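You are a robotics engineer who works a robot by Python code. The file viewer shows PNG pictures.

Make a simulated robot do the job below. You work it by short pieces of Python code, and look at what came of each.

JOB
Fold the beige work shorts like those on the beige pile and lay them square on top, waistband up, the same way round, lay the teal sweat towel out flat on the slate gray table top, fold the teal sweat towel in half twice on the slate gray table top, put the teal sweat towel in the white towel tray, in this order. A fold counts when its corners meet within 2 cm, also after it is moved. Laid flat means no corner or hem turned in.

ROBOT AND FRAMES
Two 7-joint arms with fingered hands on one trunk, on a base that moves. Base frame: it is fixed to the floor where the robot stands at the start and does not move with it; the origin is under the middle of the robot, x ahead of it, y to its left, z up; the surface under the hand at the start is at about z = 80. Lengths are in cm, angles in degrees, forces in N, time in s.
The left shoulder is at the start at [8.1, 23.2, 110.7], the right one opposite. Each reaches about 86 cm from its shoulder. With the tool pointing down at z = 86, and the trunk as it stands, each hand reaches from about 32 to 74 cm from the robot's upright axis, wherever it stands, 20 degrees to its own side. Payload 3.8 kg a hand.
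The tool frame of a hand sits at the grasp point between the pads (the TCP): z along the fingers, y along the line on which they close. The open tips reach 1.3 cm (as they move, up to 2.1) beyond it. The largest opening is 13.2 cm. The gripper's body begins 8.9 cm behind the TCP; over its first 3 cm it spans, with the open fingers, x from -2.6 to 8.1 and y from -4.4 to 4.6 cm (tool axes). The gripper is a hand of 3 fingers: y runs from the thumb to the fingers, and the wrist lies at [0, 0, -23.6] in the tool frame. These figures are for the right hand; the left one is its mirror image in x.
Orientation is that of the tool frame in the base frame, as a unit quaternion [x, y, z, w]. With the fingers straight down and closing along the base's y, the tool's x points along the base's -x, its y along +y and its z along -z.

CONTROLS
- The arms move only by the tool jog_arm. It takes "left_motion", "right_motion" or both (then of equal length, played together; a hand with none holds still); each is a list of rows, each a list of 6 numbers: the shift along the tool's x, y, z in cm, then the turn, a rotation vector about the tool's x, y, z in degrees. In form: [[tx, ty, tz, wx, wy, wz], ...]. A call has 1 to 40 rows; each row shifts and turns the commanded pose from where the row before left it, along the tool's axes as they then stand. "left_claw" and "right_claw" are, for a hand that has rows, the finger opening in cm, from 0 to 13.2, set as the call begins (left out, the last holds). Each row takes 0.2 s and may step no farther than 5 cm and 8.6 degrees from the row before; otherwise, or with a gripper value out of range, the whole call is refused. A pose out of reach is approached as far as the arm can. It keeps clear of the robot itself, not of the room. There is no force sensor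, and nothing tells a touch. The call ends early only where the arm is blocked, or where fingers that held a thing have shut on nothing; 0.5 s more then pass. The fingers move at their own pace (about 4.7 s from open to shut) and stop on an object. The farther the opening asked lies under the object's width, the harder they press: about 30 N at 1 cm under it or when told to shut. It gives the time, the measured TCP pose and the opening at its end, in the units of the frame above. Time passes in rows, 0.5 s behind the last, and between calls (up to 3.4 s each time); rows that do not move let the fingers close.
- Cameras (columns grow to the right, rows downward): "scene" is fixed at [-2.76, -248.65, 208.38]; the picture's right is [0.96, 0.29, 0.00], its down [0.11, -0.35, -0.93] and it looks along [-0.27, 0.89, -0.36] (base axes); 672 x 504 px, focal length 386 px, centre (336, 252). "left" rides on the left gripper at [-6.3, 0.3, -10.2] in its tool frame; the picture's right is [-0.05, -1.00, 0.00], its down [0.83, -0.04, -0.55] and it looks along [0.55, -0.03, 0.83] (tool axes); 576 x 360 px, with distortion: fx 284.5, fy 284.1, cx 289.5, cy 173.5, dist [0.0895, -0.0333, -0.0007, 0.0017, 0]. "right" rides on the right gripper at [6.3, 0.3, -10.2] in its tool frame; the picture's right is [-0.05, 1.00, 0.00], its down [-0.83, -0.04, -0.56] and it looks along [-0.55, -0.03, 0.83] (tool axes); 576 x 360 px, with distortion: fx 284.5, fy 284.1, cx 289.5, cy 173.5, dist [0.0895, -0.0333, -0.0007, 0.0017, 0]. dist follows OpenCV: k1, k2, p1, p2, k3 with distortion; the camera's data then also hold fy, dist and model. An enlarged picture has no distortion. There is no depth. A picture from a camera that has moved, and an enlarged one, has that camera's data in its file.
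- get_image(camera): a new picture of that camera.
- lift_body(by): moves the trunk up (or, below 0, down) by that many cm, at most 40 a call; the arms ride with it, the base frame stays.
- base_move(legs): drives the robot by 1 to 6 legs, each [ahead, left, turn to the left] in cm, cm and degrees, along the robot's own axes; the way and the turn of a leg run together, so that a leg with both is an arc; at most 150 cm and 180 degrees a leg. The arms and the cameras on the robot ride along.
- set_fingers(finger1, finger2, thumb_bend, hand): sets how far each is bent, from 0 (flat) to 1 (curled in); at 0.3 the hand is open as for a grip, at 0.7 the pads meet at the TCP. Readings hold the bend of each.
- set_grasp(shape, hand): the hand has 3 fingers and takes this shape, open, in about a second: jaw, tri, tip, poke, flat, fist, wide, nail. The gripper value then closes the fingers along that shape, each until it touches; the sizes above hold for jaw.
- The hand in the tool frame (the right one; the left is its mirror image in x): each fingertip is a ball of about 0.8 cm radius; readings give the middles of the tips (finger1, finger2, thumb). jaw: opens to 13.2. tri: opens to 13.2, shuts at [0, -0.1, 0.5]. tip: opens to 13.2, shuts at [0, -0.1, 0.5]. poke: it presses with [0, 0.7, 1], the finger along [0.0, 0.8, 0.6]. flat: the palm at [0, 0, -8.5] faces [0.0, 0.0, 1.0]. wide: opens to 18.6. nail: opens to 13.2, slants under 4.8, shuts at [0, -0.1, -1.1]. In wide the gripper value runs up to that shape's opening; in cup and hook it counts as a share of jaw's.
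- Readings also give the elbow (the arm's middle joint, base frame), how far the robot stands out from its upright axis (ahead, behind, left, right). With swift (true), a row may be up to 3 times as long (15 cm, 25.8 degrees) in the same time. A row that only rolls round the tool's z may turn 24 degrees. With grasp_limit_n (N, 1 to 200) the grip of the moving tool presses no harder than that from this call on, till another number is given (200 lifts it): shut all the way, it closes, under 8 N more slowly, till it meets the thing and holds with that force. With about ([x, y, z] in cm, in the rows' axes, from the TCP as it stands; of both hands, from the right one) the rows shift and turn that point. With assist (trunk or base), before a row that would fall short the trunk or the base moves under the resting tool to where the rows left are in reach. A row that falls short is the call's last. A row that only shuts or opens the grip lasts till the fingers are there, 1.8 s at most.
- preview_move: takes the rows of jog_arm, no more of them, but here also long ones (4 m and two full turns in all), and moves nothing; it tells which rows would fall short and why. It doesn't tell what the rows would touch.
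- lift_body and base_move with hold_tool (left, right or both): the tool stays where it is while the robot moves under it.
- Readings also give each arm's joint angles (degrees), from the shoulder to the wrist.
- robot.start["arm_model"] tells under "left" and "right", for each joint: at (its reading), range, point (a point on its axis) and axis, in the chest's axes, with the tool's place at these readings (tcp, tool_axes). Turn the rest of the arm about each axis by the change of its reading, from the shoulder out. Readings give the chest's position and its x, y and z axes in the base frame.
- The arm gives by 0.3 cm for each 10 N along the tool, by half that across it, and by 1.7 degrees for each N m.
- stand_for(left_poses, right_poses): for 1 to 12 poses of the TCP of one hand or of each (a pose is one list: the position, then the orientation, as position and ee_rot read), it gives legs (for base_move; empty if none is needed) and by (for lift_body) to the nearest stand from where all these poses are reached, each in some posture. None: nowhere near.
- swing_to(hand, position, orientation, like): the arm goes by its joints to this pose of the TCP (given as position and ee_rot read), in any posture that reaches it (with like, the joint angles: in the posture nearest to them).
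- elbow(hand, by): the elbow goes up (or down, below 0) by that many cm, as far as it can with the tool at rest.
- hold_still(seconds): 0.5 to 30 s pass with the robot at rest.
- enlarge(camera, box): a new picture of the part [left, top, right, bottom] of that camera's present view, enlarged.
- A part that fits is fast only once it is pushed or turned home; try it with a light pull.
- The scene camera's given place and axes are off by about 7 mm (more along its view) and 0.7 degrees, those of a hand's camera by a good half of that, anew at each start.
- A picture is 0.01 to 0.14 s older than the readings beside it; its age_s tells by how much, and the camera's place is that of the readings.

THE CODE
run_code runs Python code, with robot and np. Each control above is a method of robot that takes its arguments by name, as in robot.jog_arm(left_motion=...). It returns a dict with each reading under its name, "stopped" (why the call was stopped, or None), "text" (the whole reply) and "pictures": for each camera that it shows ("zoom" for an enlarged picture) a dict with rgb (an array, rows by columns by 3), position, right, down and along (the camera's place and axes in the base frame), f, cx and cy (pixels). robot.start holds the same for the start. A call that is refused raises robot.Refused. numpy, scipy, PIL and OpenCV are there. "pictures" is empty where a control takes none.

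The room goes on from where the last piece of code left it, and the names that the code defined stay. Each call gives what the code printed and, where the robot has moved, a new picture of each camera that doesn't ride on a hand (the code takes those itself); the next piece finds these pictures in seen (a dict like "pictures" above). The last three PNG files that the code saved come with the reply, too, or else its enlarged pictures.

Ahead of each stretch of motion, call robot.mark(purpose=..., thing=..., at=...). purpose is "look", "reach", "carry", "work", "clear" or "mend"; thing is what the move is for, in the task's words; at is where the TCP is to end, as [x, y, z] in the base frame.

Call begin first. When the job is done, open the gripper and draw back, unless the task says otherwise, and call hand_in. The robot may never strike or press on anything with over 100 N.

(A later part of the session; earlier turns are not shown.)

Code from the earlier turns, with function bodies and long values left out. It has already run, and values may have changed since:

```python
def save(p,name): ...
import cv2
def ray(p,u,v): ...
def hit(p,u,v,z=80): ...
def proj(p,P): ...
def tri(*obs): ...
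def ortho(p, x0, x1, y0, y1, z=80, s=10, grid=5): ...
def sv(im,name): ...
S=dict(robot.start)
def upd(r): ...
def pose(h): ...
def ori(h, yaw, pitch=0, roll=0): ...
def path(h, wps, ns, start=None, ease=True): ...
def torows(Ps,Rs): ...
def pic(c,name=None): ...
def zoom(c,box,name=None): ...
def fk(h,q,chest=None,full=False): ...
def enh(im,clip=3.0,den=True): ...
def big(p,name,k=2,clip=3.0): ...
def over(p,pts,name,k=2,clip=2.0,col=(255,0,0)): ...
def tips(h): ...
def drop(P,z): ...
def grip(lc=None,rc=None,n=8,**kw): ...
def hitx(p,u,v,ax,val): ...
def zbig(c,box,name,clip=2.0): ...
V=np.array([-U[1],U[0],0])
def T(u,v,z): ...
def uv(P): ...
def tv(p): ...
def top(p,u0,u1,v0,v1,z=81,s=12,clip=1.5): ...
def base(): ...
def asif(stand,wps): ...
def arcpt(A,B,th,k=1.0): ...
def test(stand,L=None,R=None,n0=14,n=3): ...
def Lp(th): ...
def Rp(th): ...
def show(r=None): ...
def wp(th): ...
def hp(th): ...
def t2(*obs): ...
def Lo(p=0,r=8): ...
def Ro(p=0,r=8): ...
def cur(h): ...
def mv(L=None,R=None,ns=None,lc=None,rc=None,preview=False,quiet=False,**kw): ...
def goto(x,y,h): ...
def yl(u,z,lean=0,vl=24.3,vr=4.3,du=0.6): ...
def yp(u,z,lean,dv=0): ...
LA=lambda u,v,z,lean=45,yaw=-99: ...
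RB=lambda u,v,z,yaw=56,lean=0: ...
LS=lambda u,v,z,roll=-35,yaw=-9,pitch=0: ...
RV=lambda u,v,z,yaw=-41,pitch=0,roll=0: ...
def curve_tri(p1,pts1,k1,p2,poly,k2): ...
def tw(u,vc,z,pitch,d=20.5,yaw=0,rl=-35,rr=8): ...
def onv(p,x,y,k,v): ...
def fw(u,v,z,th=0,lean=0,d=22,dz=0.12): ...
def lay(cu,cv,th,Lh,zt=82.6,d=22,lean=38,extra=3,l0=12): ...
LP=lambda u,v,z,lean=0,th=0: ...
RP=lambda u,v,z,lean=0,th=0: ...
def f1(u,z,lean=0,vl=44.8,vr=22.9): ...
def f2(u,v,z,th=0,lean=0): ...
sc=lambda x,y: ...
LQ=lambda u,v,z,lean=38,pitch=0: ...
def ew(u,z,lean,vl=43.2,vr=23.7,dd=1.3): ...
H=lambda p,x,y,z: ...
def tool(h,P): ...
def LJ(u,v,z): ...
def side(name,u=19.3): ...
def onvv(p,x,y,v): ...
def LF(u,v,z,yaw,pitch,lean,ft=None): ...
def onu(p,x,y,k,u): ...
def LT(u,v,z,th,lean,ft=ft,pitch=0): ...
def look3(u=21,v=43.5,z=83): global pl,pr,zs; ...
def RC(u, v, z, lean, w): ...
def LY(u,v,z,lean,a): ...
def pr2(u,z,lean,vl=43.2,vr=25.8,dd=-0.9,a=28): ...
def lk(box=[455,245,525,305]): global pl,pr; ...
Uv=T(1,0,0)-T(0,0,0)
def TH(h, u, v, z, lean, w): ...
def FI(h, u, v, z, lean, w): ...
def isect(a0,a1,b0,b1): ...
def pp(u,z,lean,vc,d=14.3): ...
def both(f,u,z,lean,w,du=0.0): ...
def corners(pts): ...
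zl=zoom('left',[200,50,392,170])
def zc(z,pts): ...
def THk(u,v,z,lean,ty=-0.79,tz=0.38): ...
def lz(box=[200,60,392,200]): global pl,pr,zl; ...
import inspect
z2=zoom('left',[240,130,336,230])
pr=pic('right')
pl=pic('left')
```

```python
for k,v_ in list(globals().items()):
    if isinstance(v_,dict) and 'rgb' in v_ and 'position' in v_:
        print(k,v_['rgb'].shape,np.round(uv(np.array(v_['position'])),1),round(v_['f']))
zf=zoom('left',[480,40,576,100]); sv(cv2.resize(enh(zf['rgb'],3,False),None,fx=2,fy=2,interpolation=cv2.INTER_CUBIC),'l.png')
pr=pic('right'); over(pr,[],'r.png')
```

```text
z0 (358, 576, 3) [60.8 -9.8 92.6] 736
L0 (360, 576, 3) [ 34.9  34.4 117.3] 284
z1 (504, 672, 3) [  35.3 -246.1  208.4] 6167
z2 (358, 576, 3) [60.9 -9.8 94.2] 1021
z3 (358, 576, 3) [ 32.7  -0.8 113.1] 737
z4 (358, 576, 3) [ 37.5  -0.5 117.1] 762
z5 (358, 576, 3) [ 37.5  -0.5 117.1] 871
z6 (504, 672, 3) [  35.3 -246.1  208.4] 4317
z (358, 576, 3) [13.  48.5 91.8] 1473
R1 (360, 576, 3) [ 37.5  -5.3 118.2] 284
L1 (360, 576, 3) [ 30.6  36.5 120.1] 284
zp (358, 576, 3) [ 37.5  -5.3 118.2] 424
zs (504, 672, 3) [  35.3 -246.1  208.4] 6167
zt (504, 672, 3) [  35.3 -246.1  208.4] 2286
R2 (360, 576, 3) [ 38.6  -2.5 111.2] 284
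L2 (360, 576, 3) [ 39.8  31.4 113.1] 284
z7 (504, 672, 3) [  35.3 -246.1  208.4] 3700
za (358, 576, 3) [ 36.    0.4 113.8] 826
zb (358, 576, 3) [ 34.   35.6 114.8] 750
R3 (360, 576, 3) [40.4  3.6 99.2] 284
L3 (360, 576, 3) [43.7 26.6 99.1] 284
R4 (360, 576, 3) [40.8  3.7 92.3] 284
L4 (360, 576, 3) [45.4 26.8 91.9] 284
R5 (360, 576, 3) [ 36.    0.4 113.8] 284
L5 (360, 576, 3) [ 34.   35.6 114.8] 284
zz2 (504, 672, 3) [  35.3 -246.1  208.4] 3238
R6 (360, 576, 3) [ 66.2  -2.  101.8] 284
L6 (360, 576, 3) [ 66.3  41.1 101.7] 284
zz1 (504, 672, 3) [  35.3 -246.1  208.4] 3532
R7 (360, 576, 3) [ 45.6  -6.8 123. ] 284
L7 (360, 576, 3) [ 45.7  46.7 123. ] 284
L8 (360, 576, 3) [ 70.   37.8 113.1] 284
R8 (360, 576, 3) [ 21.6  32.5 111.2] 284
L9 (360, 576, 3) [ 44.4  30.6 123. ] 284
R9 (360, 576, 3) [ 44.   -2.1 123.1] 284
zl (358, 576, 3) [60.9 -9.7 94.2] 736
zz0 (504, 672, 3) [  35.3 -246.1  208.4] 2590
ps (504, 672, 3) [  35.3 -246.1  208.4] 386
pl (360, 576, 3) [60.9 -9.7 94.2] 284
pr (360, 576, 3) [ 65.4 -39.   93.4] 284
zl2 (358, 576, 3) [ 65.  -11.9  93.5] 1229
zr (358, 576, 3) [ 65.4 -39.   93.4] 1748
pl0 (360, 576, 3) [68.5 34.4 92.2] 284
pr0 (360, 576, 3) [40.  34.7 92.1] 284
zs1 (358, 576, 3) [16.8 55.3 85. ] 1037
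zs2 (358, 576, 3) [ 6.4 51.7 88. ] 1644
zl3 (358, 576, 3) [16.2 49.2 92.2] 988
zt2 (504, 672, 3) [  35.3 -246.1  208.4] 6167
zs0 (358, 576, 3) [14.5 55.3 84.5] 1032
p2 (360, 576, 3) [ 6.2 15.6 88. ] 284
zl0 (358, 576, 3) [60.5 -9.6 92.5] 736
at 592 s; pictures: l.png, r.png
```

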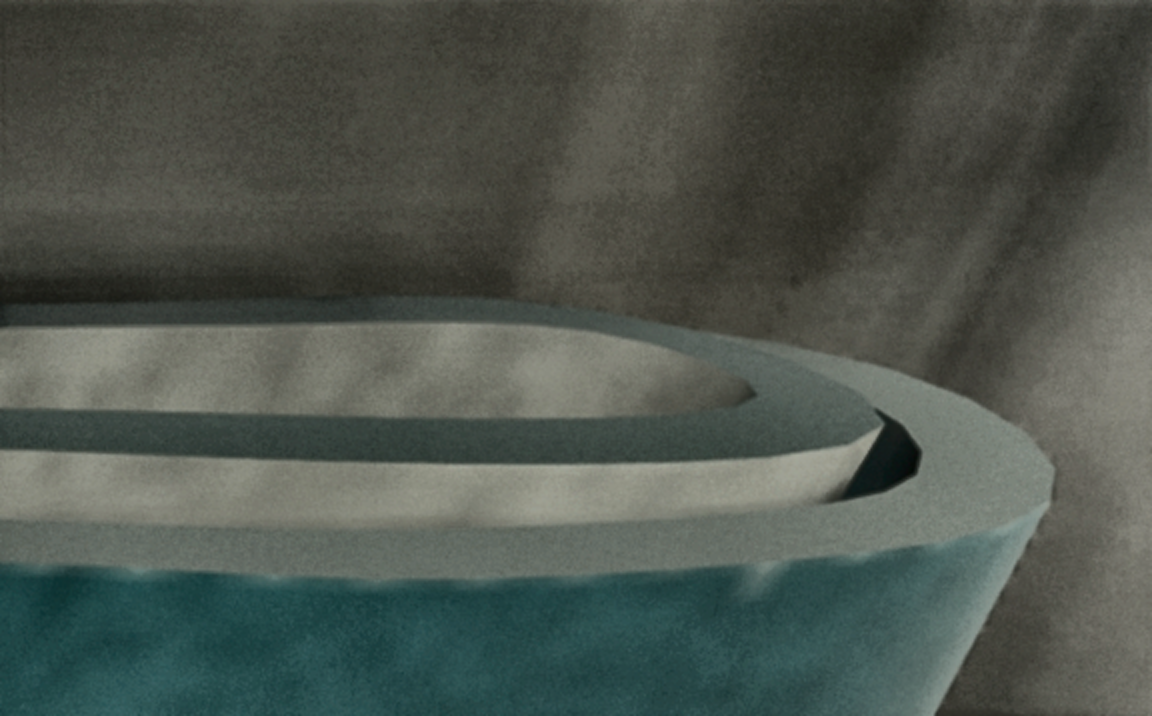

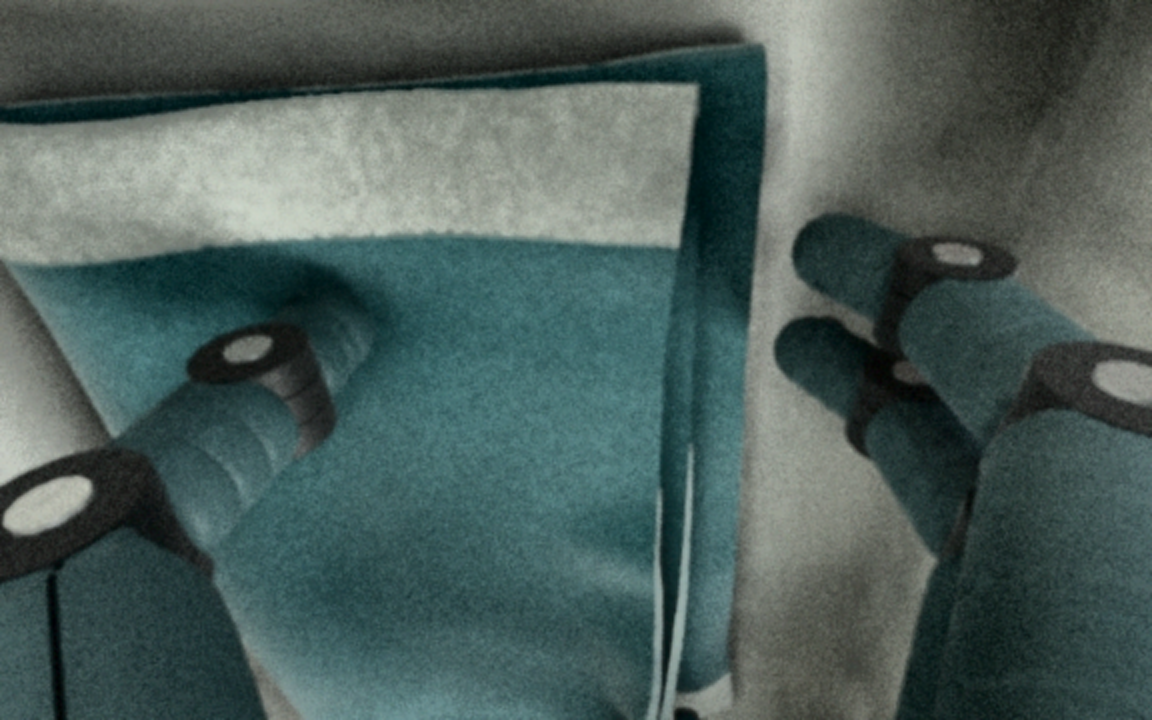

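```python
print('fold outer',H(zf,1053,478,82.2),'inner',H(zf,882,425,82.2))
print('right lower',H(pr,765,46,81.7),'upper',H(pr,698,86,82.9))
pL,RL=cur('left'); pR,RR=cur('right')
robot.mark(purpose='mend',thing='teal sweat towel',at=list(map(float,pL-Uv*0.9+V*0.3+np.array([0,0,0.5]))))
mv(L=[(pL+np.array([0,0,0.1]),RL),(pL-Uv*0.9+V*0.3+np.array([0,0,0.5]),RL)],R=[(pR+np.array([0,0,1.5]),RR),(pR+np.array([0,0,1.8]),RR)],ns=[3,5])
print(S['left_bend'], S['left_fingertips'])
def look3():
    global zl,zf,pr,pl
    pl=pic('left')
    zl=zoom('left',[200,60,392,200]); sv(cv2.resize(enh(zl['rgb'],3,False),None,fx=2,fy=2,interpolation=cv2.INTER_CUBIC),'l.png')
    over(pl,[],'s.png')
    pr=pic('right'); over(pr,[],'r.png')
look3()
```

```text
fold outer [ 78.81 -13.67  82.2 ] inner [ 77.66 -13.42  82.2 ]
right lower [ 62.39 -37.52  81.7 ] upper [ 63.71 -37.16  82.9 ]
left uvz [ 62.59 -15.78  84.93] y [-0.98  0.   -0.22] z [ 0.22 -0.   -0.98] w 0.93 j [115.9, 37.9, -86.6, 72.5, -92.9, 74.4, 61.0]
right uvz [ 65.92 -32.6   85.04] y [-1.    0.   -0.02] z [ 0.02 -0.   -1.  ] w 8.54 j [120.9, 37.3, -103.4, 49.2, 114.5, -76.1, -146.4]
t 593.4 stopped None base [-4.13, -19.08, -8.8]
[0.73, 0.72, 0.64] [[-1.17, 0.37, 0.18], [1.25, 0.45, 0.13], [-0.05, -1.91, 0.39]]
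at 593 s; pictures: scene, l.png, s.png, r.png
```

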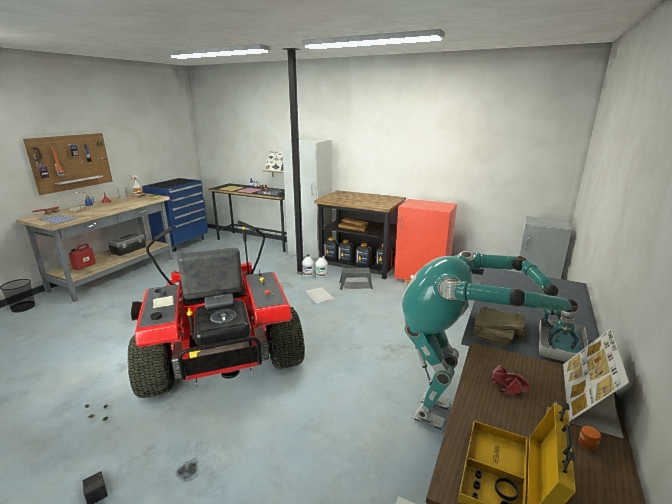

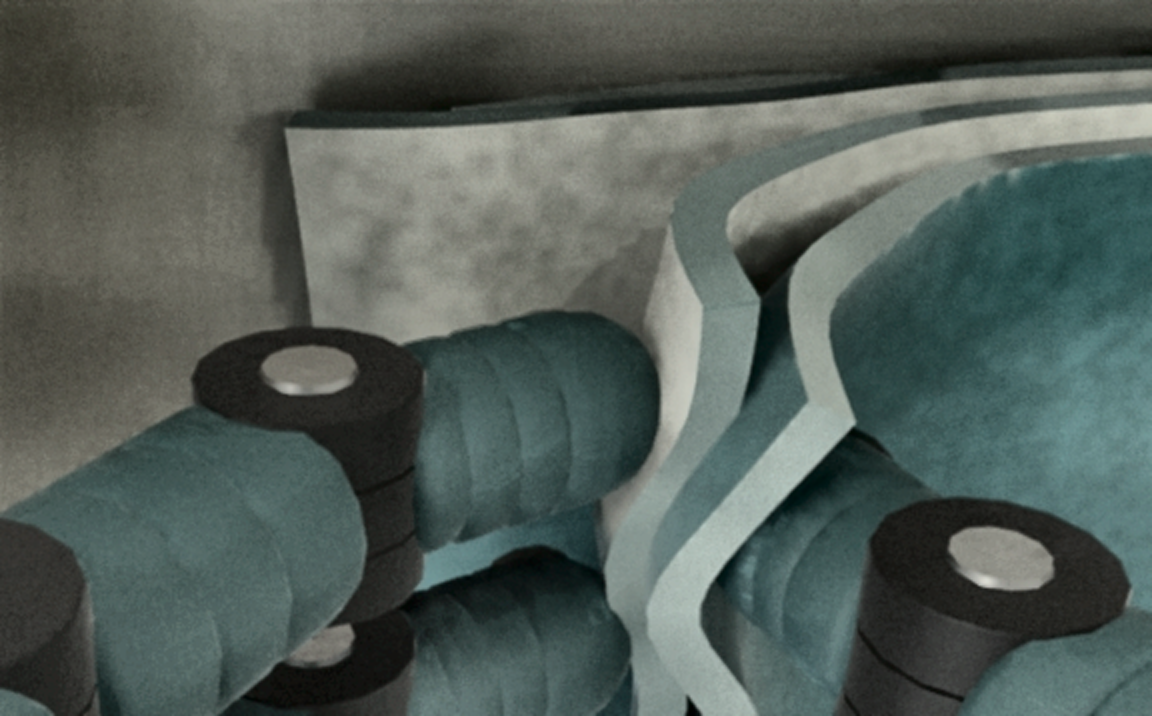

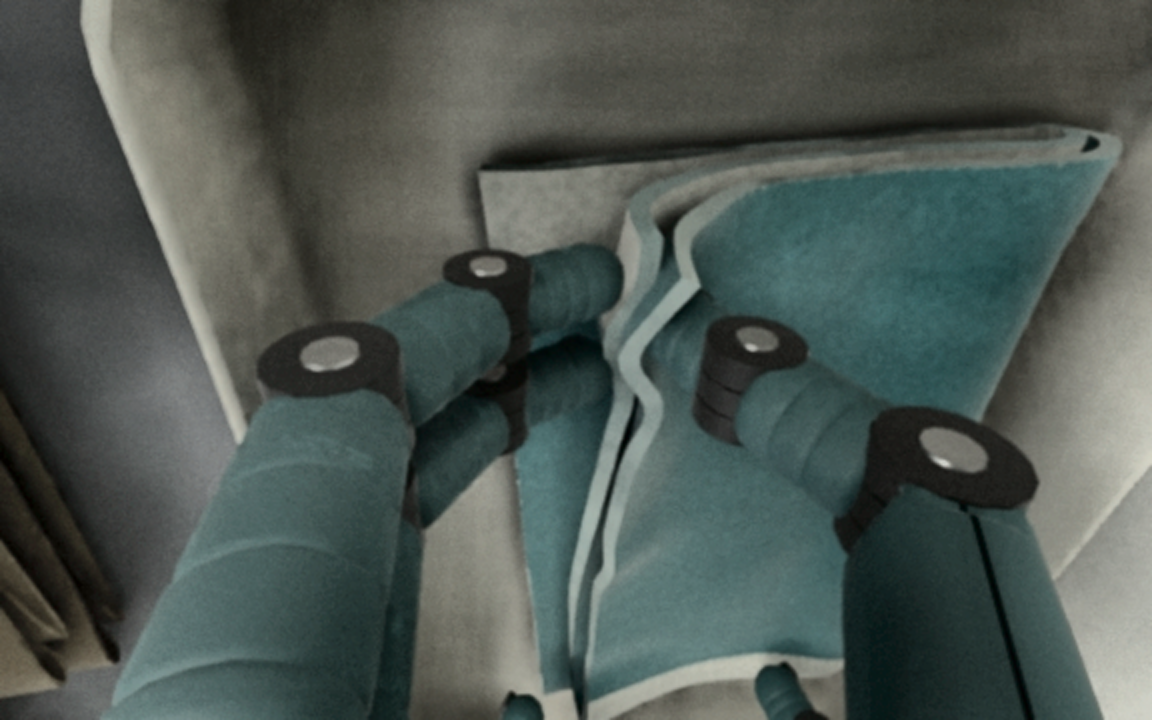

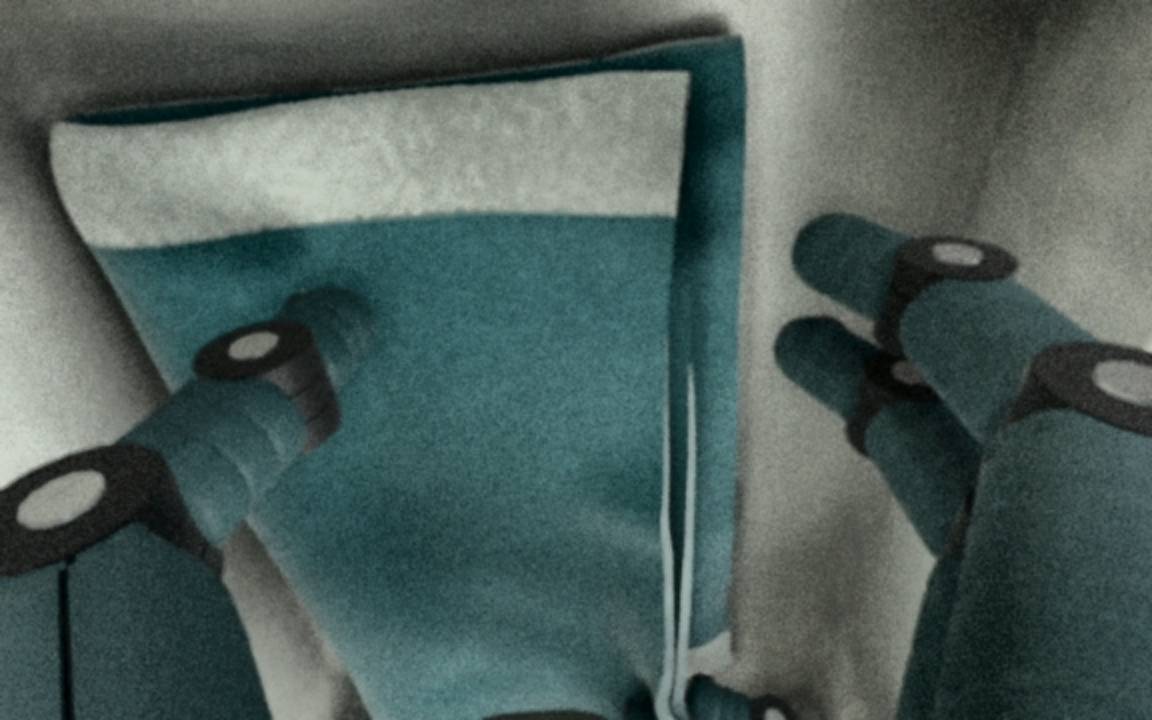

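```python
print('L2',H(zl,286,128,81.9),'L1',H(zl,452,109,81.2))
print('right lower',H(pr,743,37,81.7),'upper',H(pr,689,72,82.9), 'fold R',H(pr,50,140,82.2))
zf=zoom('left',[480,40,576,100]); sv(cv2.resize(enh(zf['rgb'],3,False),None,fx=2,fy=2,interpolation=cv2.INTER_CUBIC),'l.png')
```

```text
L2 [ 60.91 -13.41  81.9 ] L1 [ 62.48 -13.47  81.2 ]
right lower [ 62.4  -37.47  81.7 ] upper [ 63.62 -37.09  82.9 ] fold R [ 77.29 -36.18  82.2 ]
at 593 s; pictures: l.png
```

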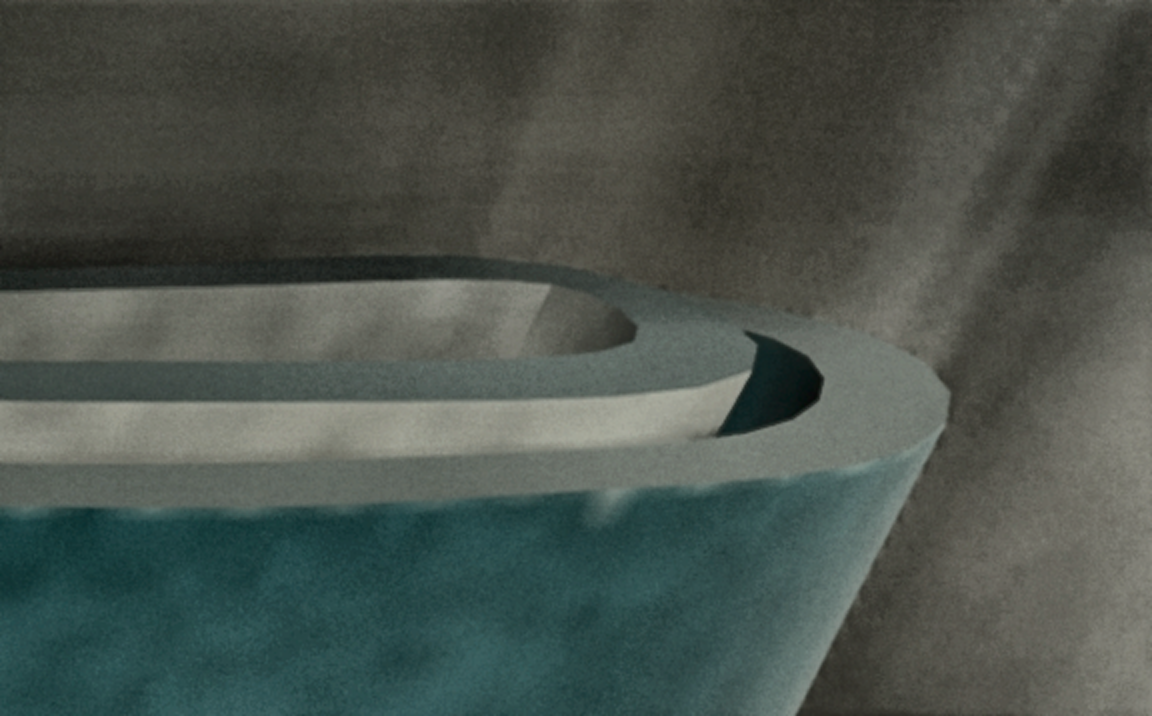

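```python
print('fold outer',H(zf,950,405,82.2),'inner',H(zf,757,350,82.2),'mark',H(zf,605,503,83.3))
# earlier mark: same camera pose shifted back
import copy
zo=dict(zf); zo['position']=np.array(zf['position'])+Uv*0.83-V*0.29-np.array([0,0,0.49])
print('before: fold',H(zo,1053,478,82.2),'mark',H(zo,762,578,83.3))
```

```text
fold outer [ 77.88 -13.22  82.2 ] inner [ 76.6  -12.96  82.2 ] mark [ 74.75 -13.27  83.3 ]
before: fold [ 78.84 -13.7   82.2 ] mark [ 75.95 -13.72  83.3 ]
at 593 s; pictures: none, as the robot has not moved
```

```python
pL,RL=cur('left')
mv(L=[(pL-Uv*0.45+V*0.15,RL),(pL-Uv*0.8+V*0.2-np.array([0,0,0.5]),RL)],ns=[2,2])
look3()
zf=zoom('left',[480,40,576,100]); sv(cv2.resize(enh(zf['rgb'],3,False),None,fx=2,fy=2,interpolation=cv2.INTER_CUBIC),'f.png')
zbig('scene',[540,320,570,342],'s.png',3)
```

```text
left uvz [ 61.8  -15.55  84.45] y [-0.98  0.   -0.22] z [ 0.22 -0.   -0.98] w 0.93 j [115.5, 39.0, -86.8, 75.4, -93.5, 74.0, 62.8]
right uvz [ 65.92 -32.61  85.02] y [-1.    0.   -0.02] z [ 0.02 -0.   -1.  ] w 8.54 j [120.9, 37.3, -103.4, 49.3, 114.5, -76.1, -146.4]
t 594.5 stopped None base [-4.13, -19.08, -8.8]
at 595 s; pictures: scene, r.png, f.png, s.png
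```

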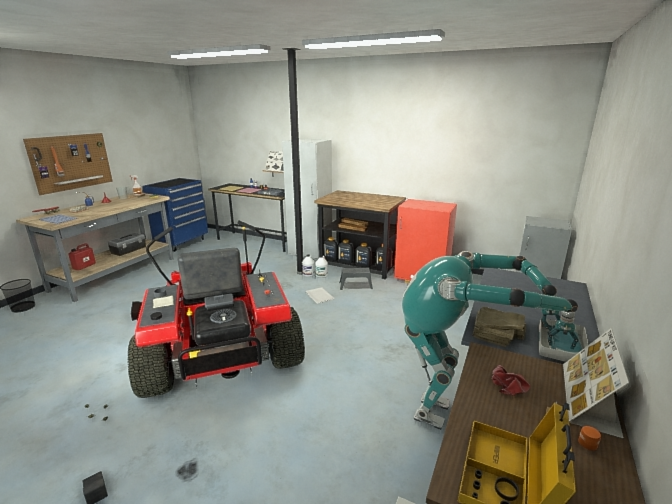

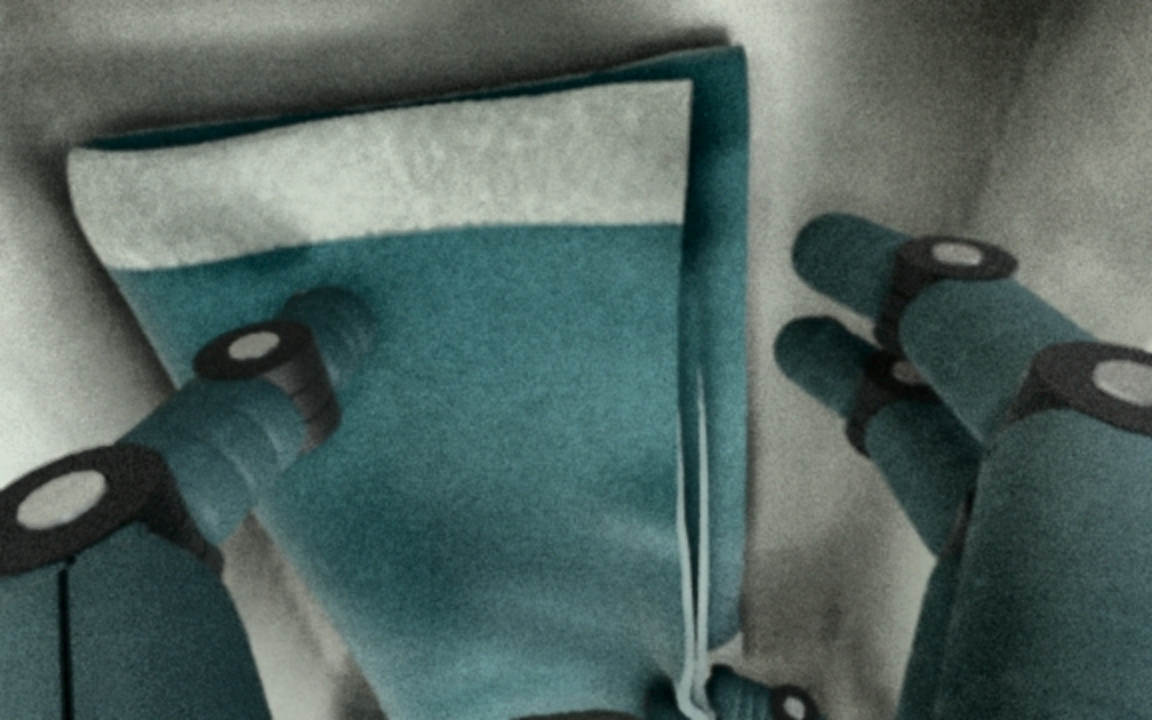

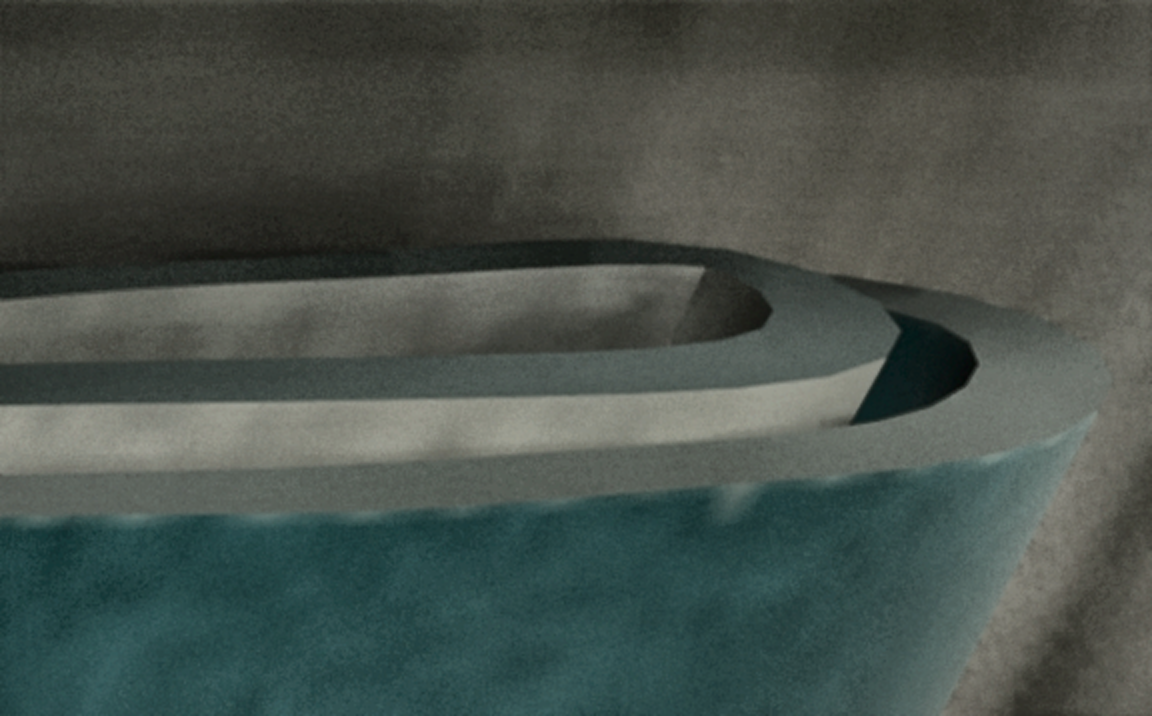

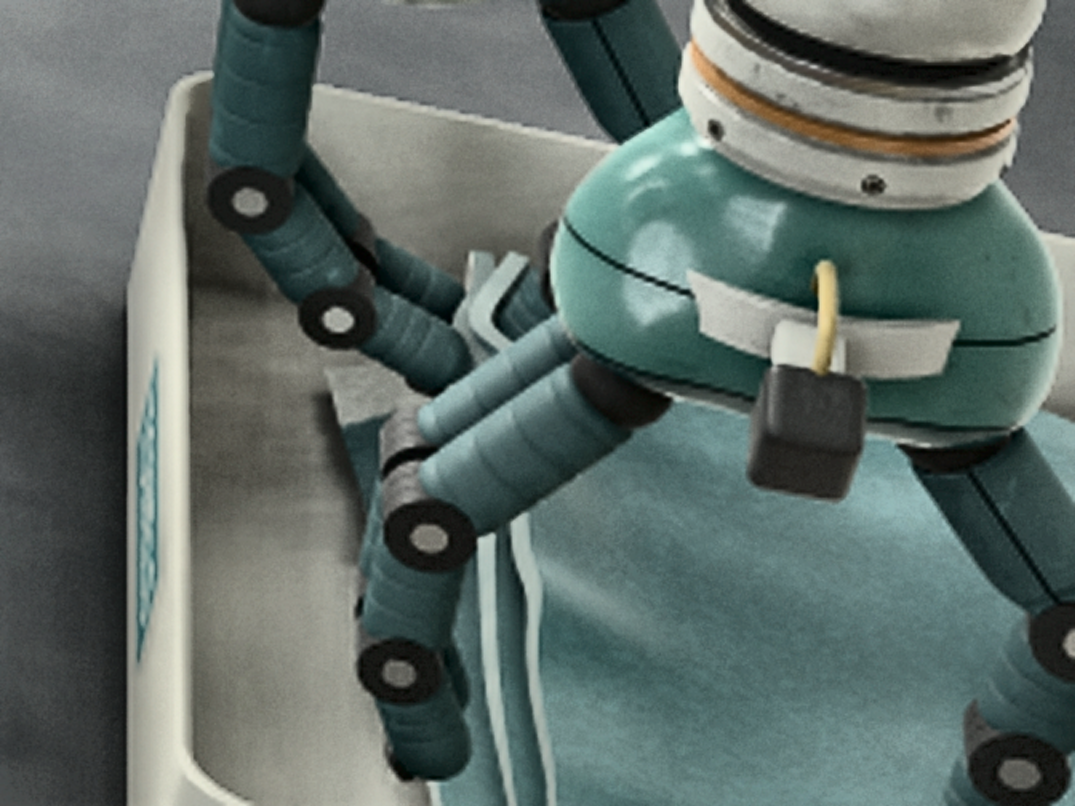

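```python
print('fold outer',H(zf,1108,380,82.2),'inner',H(zf,900,328,82.2),'mark',H(zf,730,498,83.3))
print('right lower',H(pr,745,47,81.7),'upper',H(pr,692,81,82.9), 'fold R',H(pr,68,165,82.2))
sv(cv2.resize(enh(zl['rgb'],3,False),None,fx=2,fy=2,interpolation=cv2.INTER_CUBIC),'l.png')
over(pl,[],'s.png')
```

```text
fold outer [ 77.15 -12.72  82.2 ] inner [ 75.82 -12.49  82.2 ] mark [ 73.89 -12.85  83.3 ]
right lower [ 62.34 -37.3   81.7 ] upper [ 63.55 -36.95  82.9 ] fold R [ 77.18 -35.66  82.2 ]
at 595 s; pictures: l.png, s.png
```

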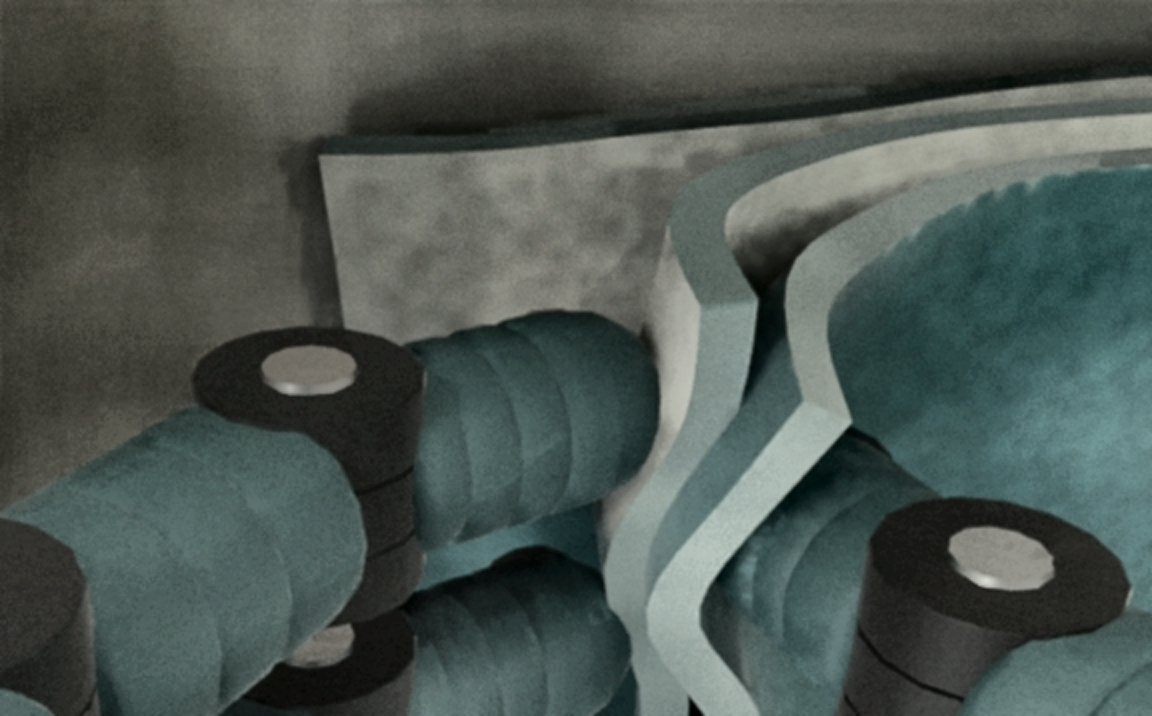

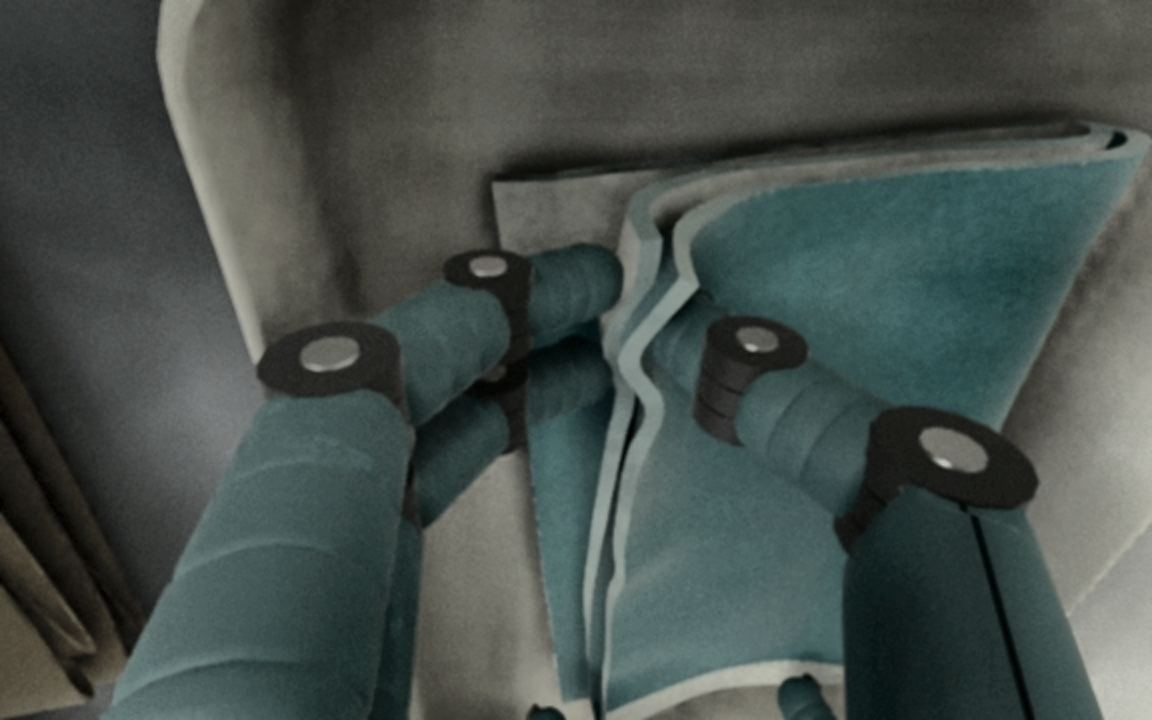

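```python
print('L2',H(zl,320,155,81.9),'L1',H(zl,488,131,81.2))
print(tips('left'))
```

```text
L2 [ 60.33 -13.23  81.9 ] L1 [ 61.9  -13.28  81.2 ]
[[ 58.55 -23.61  84.19]
 [ 58.25 -25.87  84.27]
 [ 60.62 -25.07  84.49]]
at 595 s; pictures: none, as the robot has not moved
```

```python
robot.mark(purpose='clear',thing='teal sweat towel',at=list(map(float,T(62.5,-15.5,88))))
upd(robot.set_fingers(finger1=0.64,finger2=0.64,thumb_bend=0.6,hand='left'))
print(S['left_bend'], S['left_fingertips'])
look3()
zbig('scene',[540,320,570,342],'r.png',3)
```

```text
[0.64, 0.64, 0.6] [[-1.27, 1.84, 0.42], [1.17, 1.69, 0.6], [-0.04, -2.45, 0.47]]
at 596 s; pictures: scene, l.png, s.png, r.png
```

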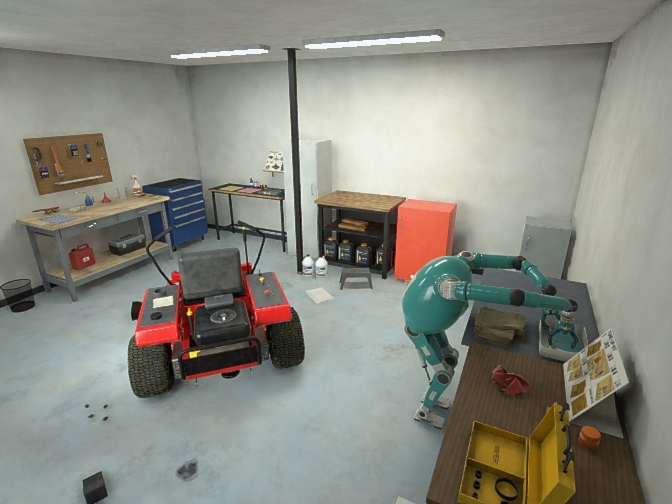

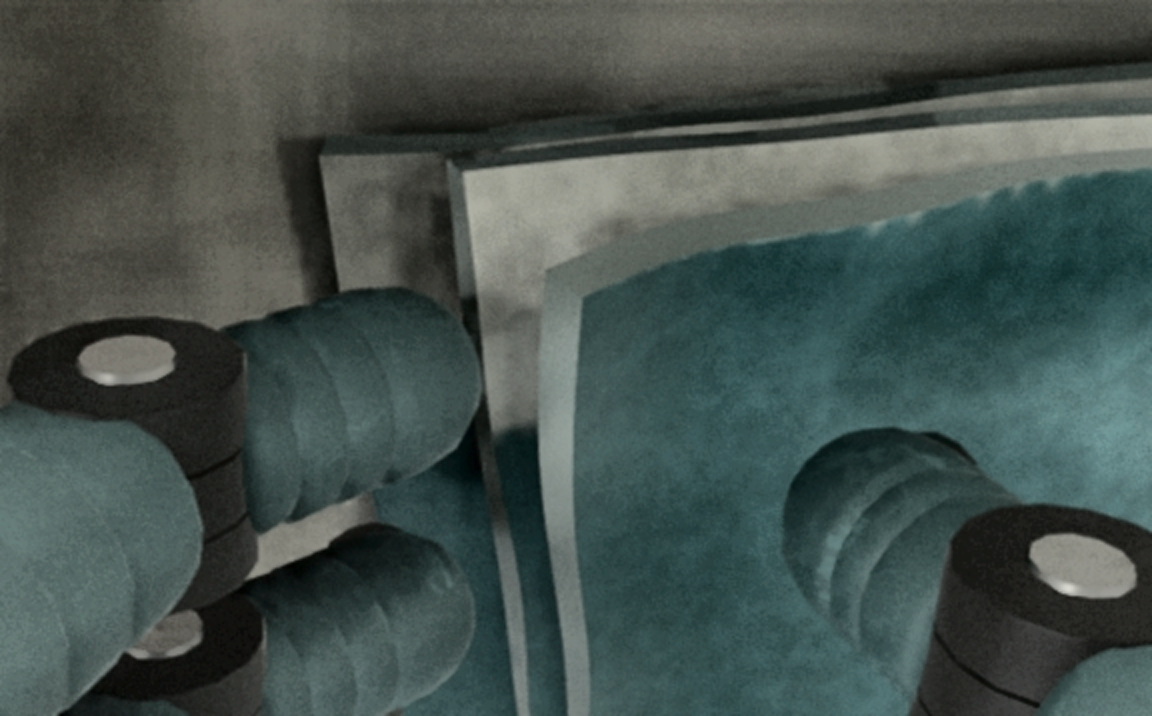

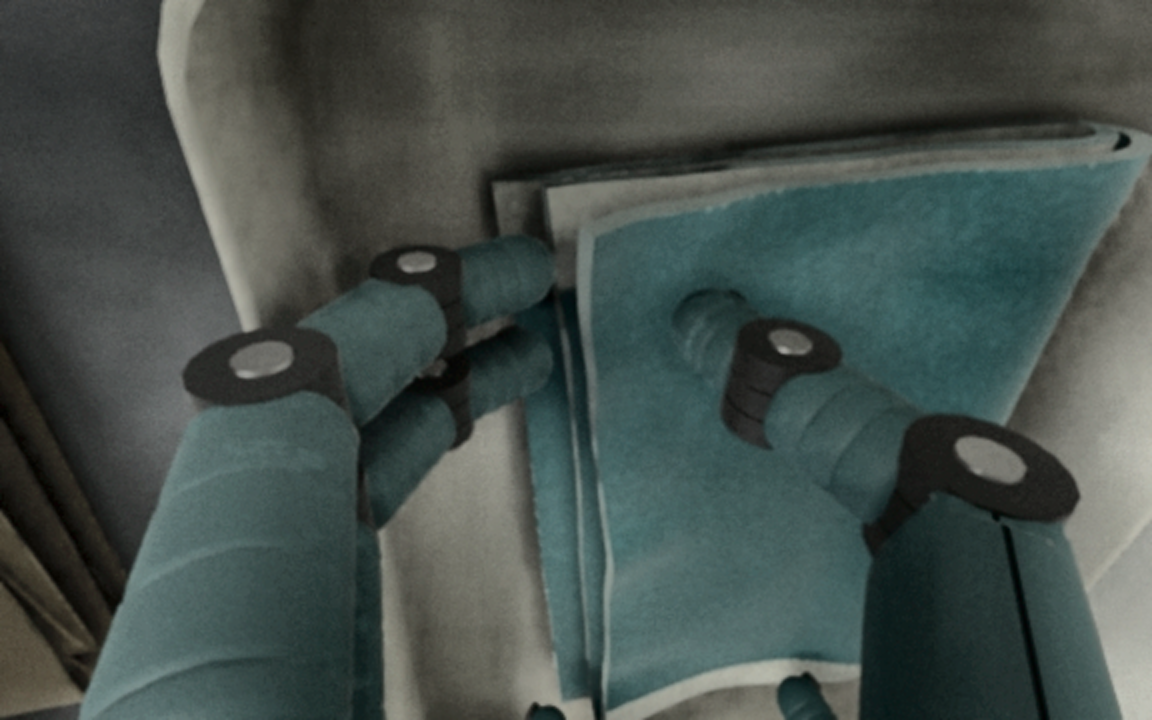

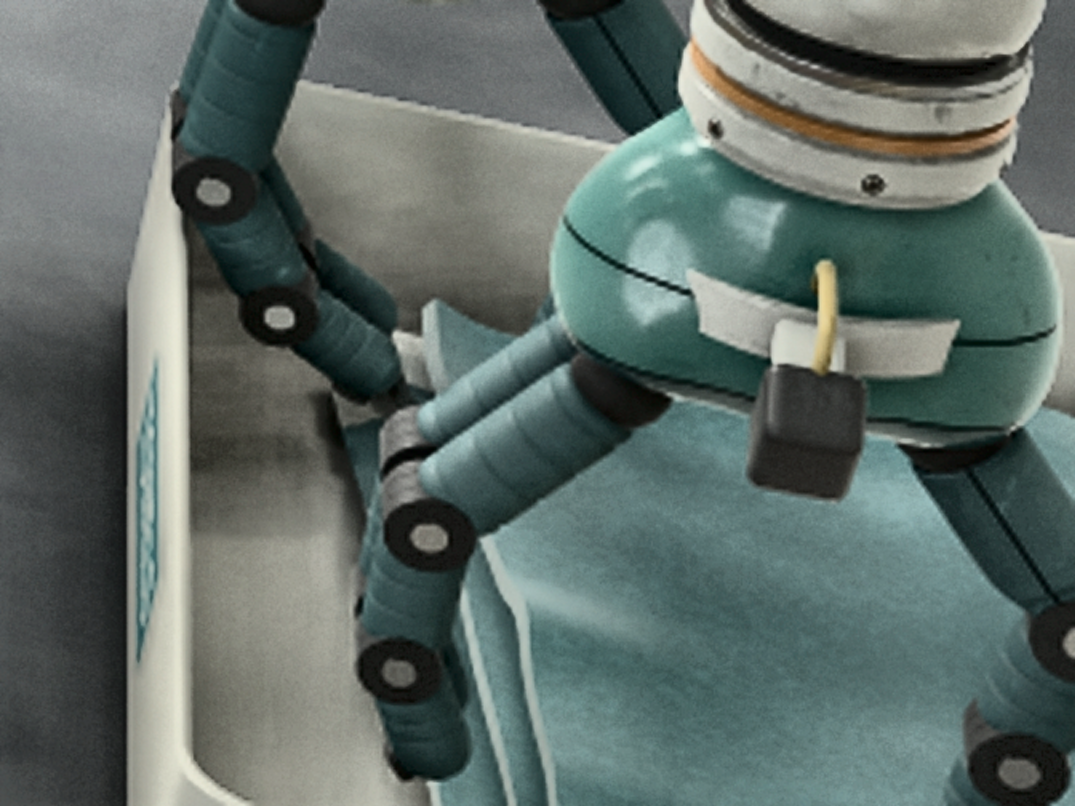

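```python
for zz in (82.6,83.0,83.5,84,84.5,85): print(zz,'L4',H(zl,565,283,zz),'L3',H(zl,458,163,zz))
print('L2',H(zl,322,148,81.7),'L1',H(zl,488,131,81.0))
zr=zoom('right',[300,290,396,350]); sv(cv2.resize(enh(zr['rgb'],3,False),None,fx=2,fy=2,interpolation=cv2.INTER_CUBIC),'r.png')
```

```text
82.6 L4 [ 62.34 -14.21  82.6 ] L3 [ 61.38 -13.13  82.6 ]
83.0 L4 [ 62.23 -14.04  83.  ] L3 [ 61.3  -12.99  83.  ]
83.5 L4 [ 62.1  -13.82  83.5 ] L3 [ 61.21 -12.83  83.5 ]
84 L4 [ 61.96 -13.61  84.  ] L3 [ 61.12 -12.66  84.  ]
84.5 L4 [ 61.83 -13.4   84.5 ] L3 [ 61.03 -12.49  84.5 ]
85 L4 [ 61.7  -13.18  85.  ] L3 [ 60.93 -12.33  85.  ]
L2 [ 60.36 -13.27  81.7 ] L1 [ 61.94 -13.37  81.  ]
at 596 s; pictures: r.png
```

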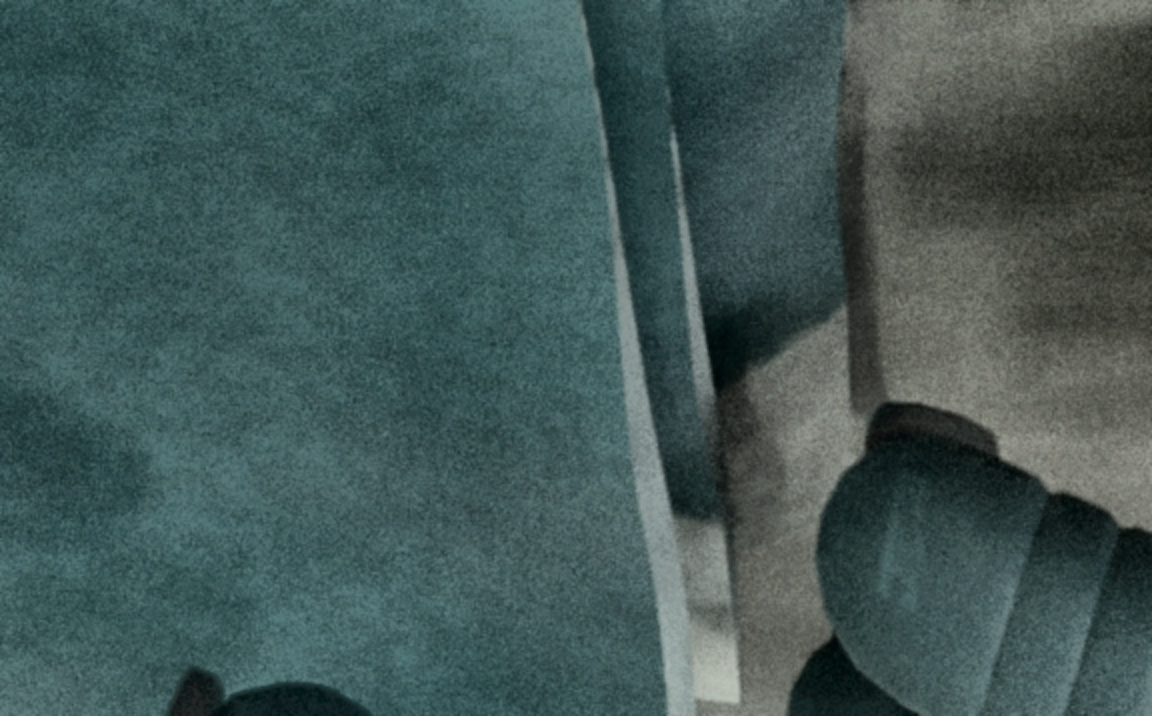

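```python
zr=zoom('right',[310,305,398,360]); sv(cv2.resize(enh(zr['rgb'],3,False),None,fx=2,fy=2,interpolation=cv2.INTER_CUBIC),'r.png')
zs=zbig('scene',[545,325,560,336],'s.png',3)
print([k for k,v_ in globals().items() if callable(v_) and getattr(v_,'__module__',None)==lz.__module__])
```

```text
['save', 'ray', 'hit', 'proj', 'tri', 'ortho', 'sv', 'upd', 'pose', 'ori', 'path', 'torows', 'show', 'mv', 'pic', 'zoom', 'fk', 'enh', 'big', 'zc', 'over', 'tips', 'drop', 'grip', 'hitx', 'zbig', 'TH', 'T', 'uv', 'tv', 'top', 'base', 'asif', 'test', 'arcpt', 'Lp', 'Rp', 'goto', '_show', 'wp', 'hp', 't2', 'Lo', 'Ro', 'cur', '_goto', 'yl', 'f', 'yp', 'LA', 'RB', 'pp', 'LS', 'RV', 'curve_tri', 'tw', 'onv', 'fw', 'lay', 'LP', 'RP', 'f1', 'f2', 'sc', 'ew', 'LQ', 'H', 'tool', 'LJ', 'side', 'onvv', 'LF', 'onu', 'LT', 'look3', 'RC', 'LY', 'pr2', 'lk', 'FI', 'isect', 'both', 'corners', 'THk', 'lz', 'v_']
at 596 s; pictures: r.png, s.png
```

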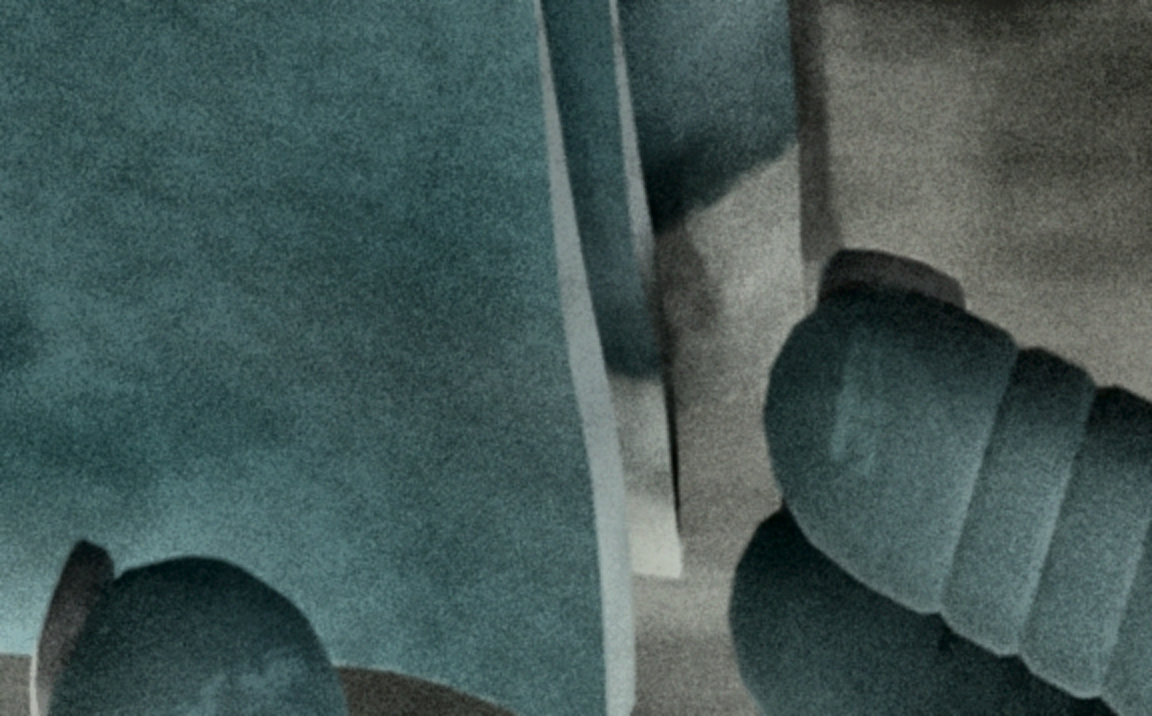

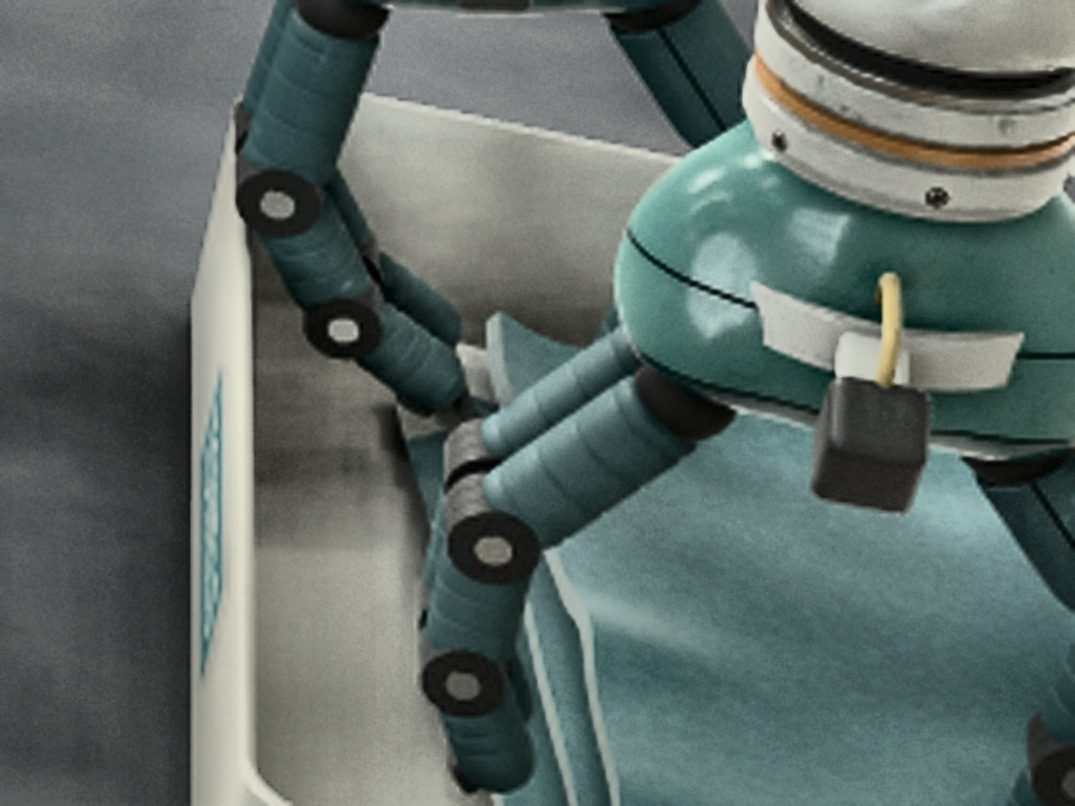

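```python
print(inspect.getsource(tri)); 
def tr2(a,pa,b,pb):
    d1=ray(a,pa[0]/2,pa[1]/2); d2=ray(b,pb[0]/2,pb[1]/2)
    o1=np.array(a['position']);o2=np.array(b['position'])
    t=np.linalg.lstsq(np.c_[d1,-d2],o2-o1,rcond=None)[0]
    print(np.round(uv(o1+t[0]*d1),2),np.round(uv(o2+t[1]*d2),2))
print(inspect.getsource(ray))
tr2(zl,(465,170),zr,(681,577))
tr2(zl,(548,268),zr,(633,708))
```

```text
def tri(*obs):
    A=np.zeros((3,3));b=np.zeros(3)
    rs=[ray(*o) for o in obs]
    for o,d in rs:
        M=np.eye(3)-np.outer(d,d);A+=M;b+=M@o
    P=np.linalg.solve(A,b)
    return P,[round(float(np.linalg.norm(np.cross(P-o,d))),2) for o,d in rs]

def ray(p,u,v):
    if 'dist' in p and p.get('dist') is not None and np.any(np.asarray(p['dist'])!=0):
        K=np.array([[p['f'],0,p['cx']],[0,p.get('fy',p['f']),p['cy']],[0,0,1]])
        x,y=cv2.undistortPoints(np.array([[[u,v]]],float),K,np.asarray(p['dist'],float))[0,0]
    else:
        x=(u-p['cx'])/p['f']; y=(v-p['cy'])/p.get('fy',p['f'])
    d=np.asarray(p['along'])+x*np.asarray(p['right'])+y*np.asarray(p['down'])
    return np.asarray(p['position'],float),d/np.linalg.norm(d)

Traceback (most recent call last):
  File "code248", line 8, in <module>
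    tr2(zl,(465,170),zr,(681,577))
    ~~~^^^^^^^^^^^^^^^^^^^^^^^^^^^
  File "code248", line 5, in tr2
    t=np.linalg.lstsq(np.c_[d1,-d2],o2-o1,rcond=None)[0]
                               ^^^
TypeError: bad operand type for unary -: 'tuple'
at 596 s; pictures: none, as the robot has not moved
```

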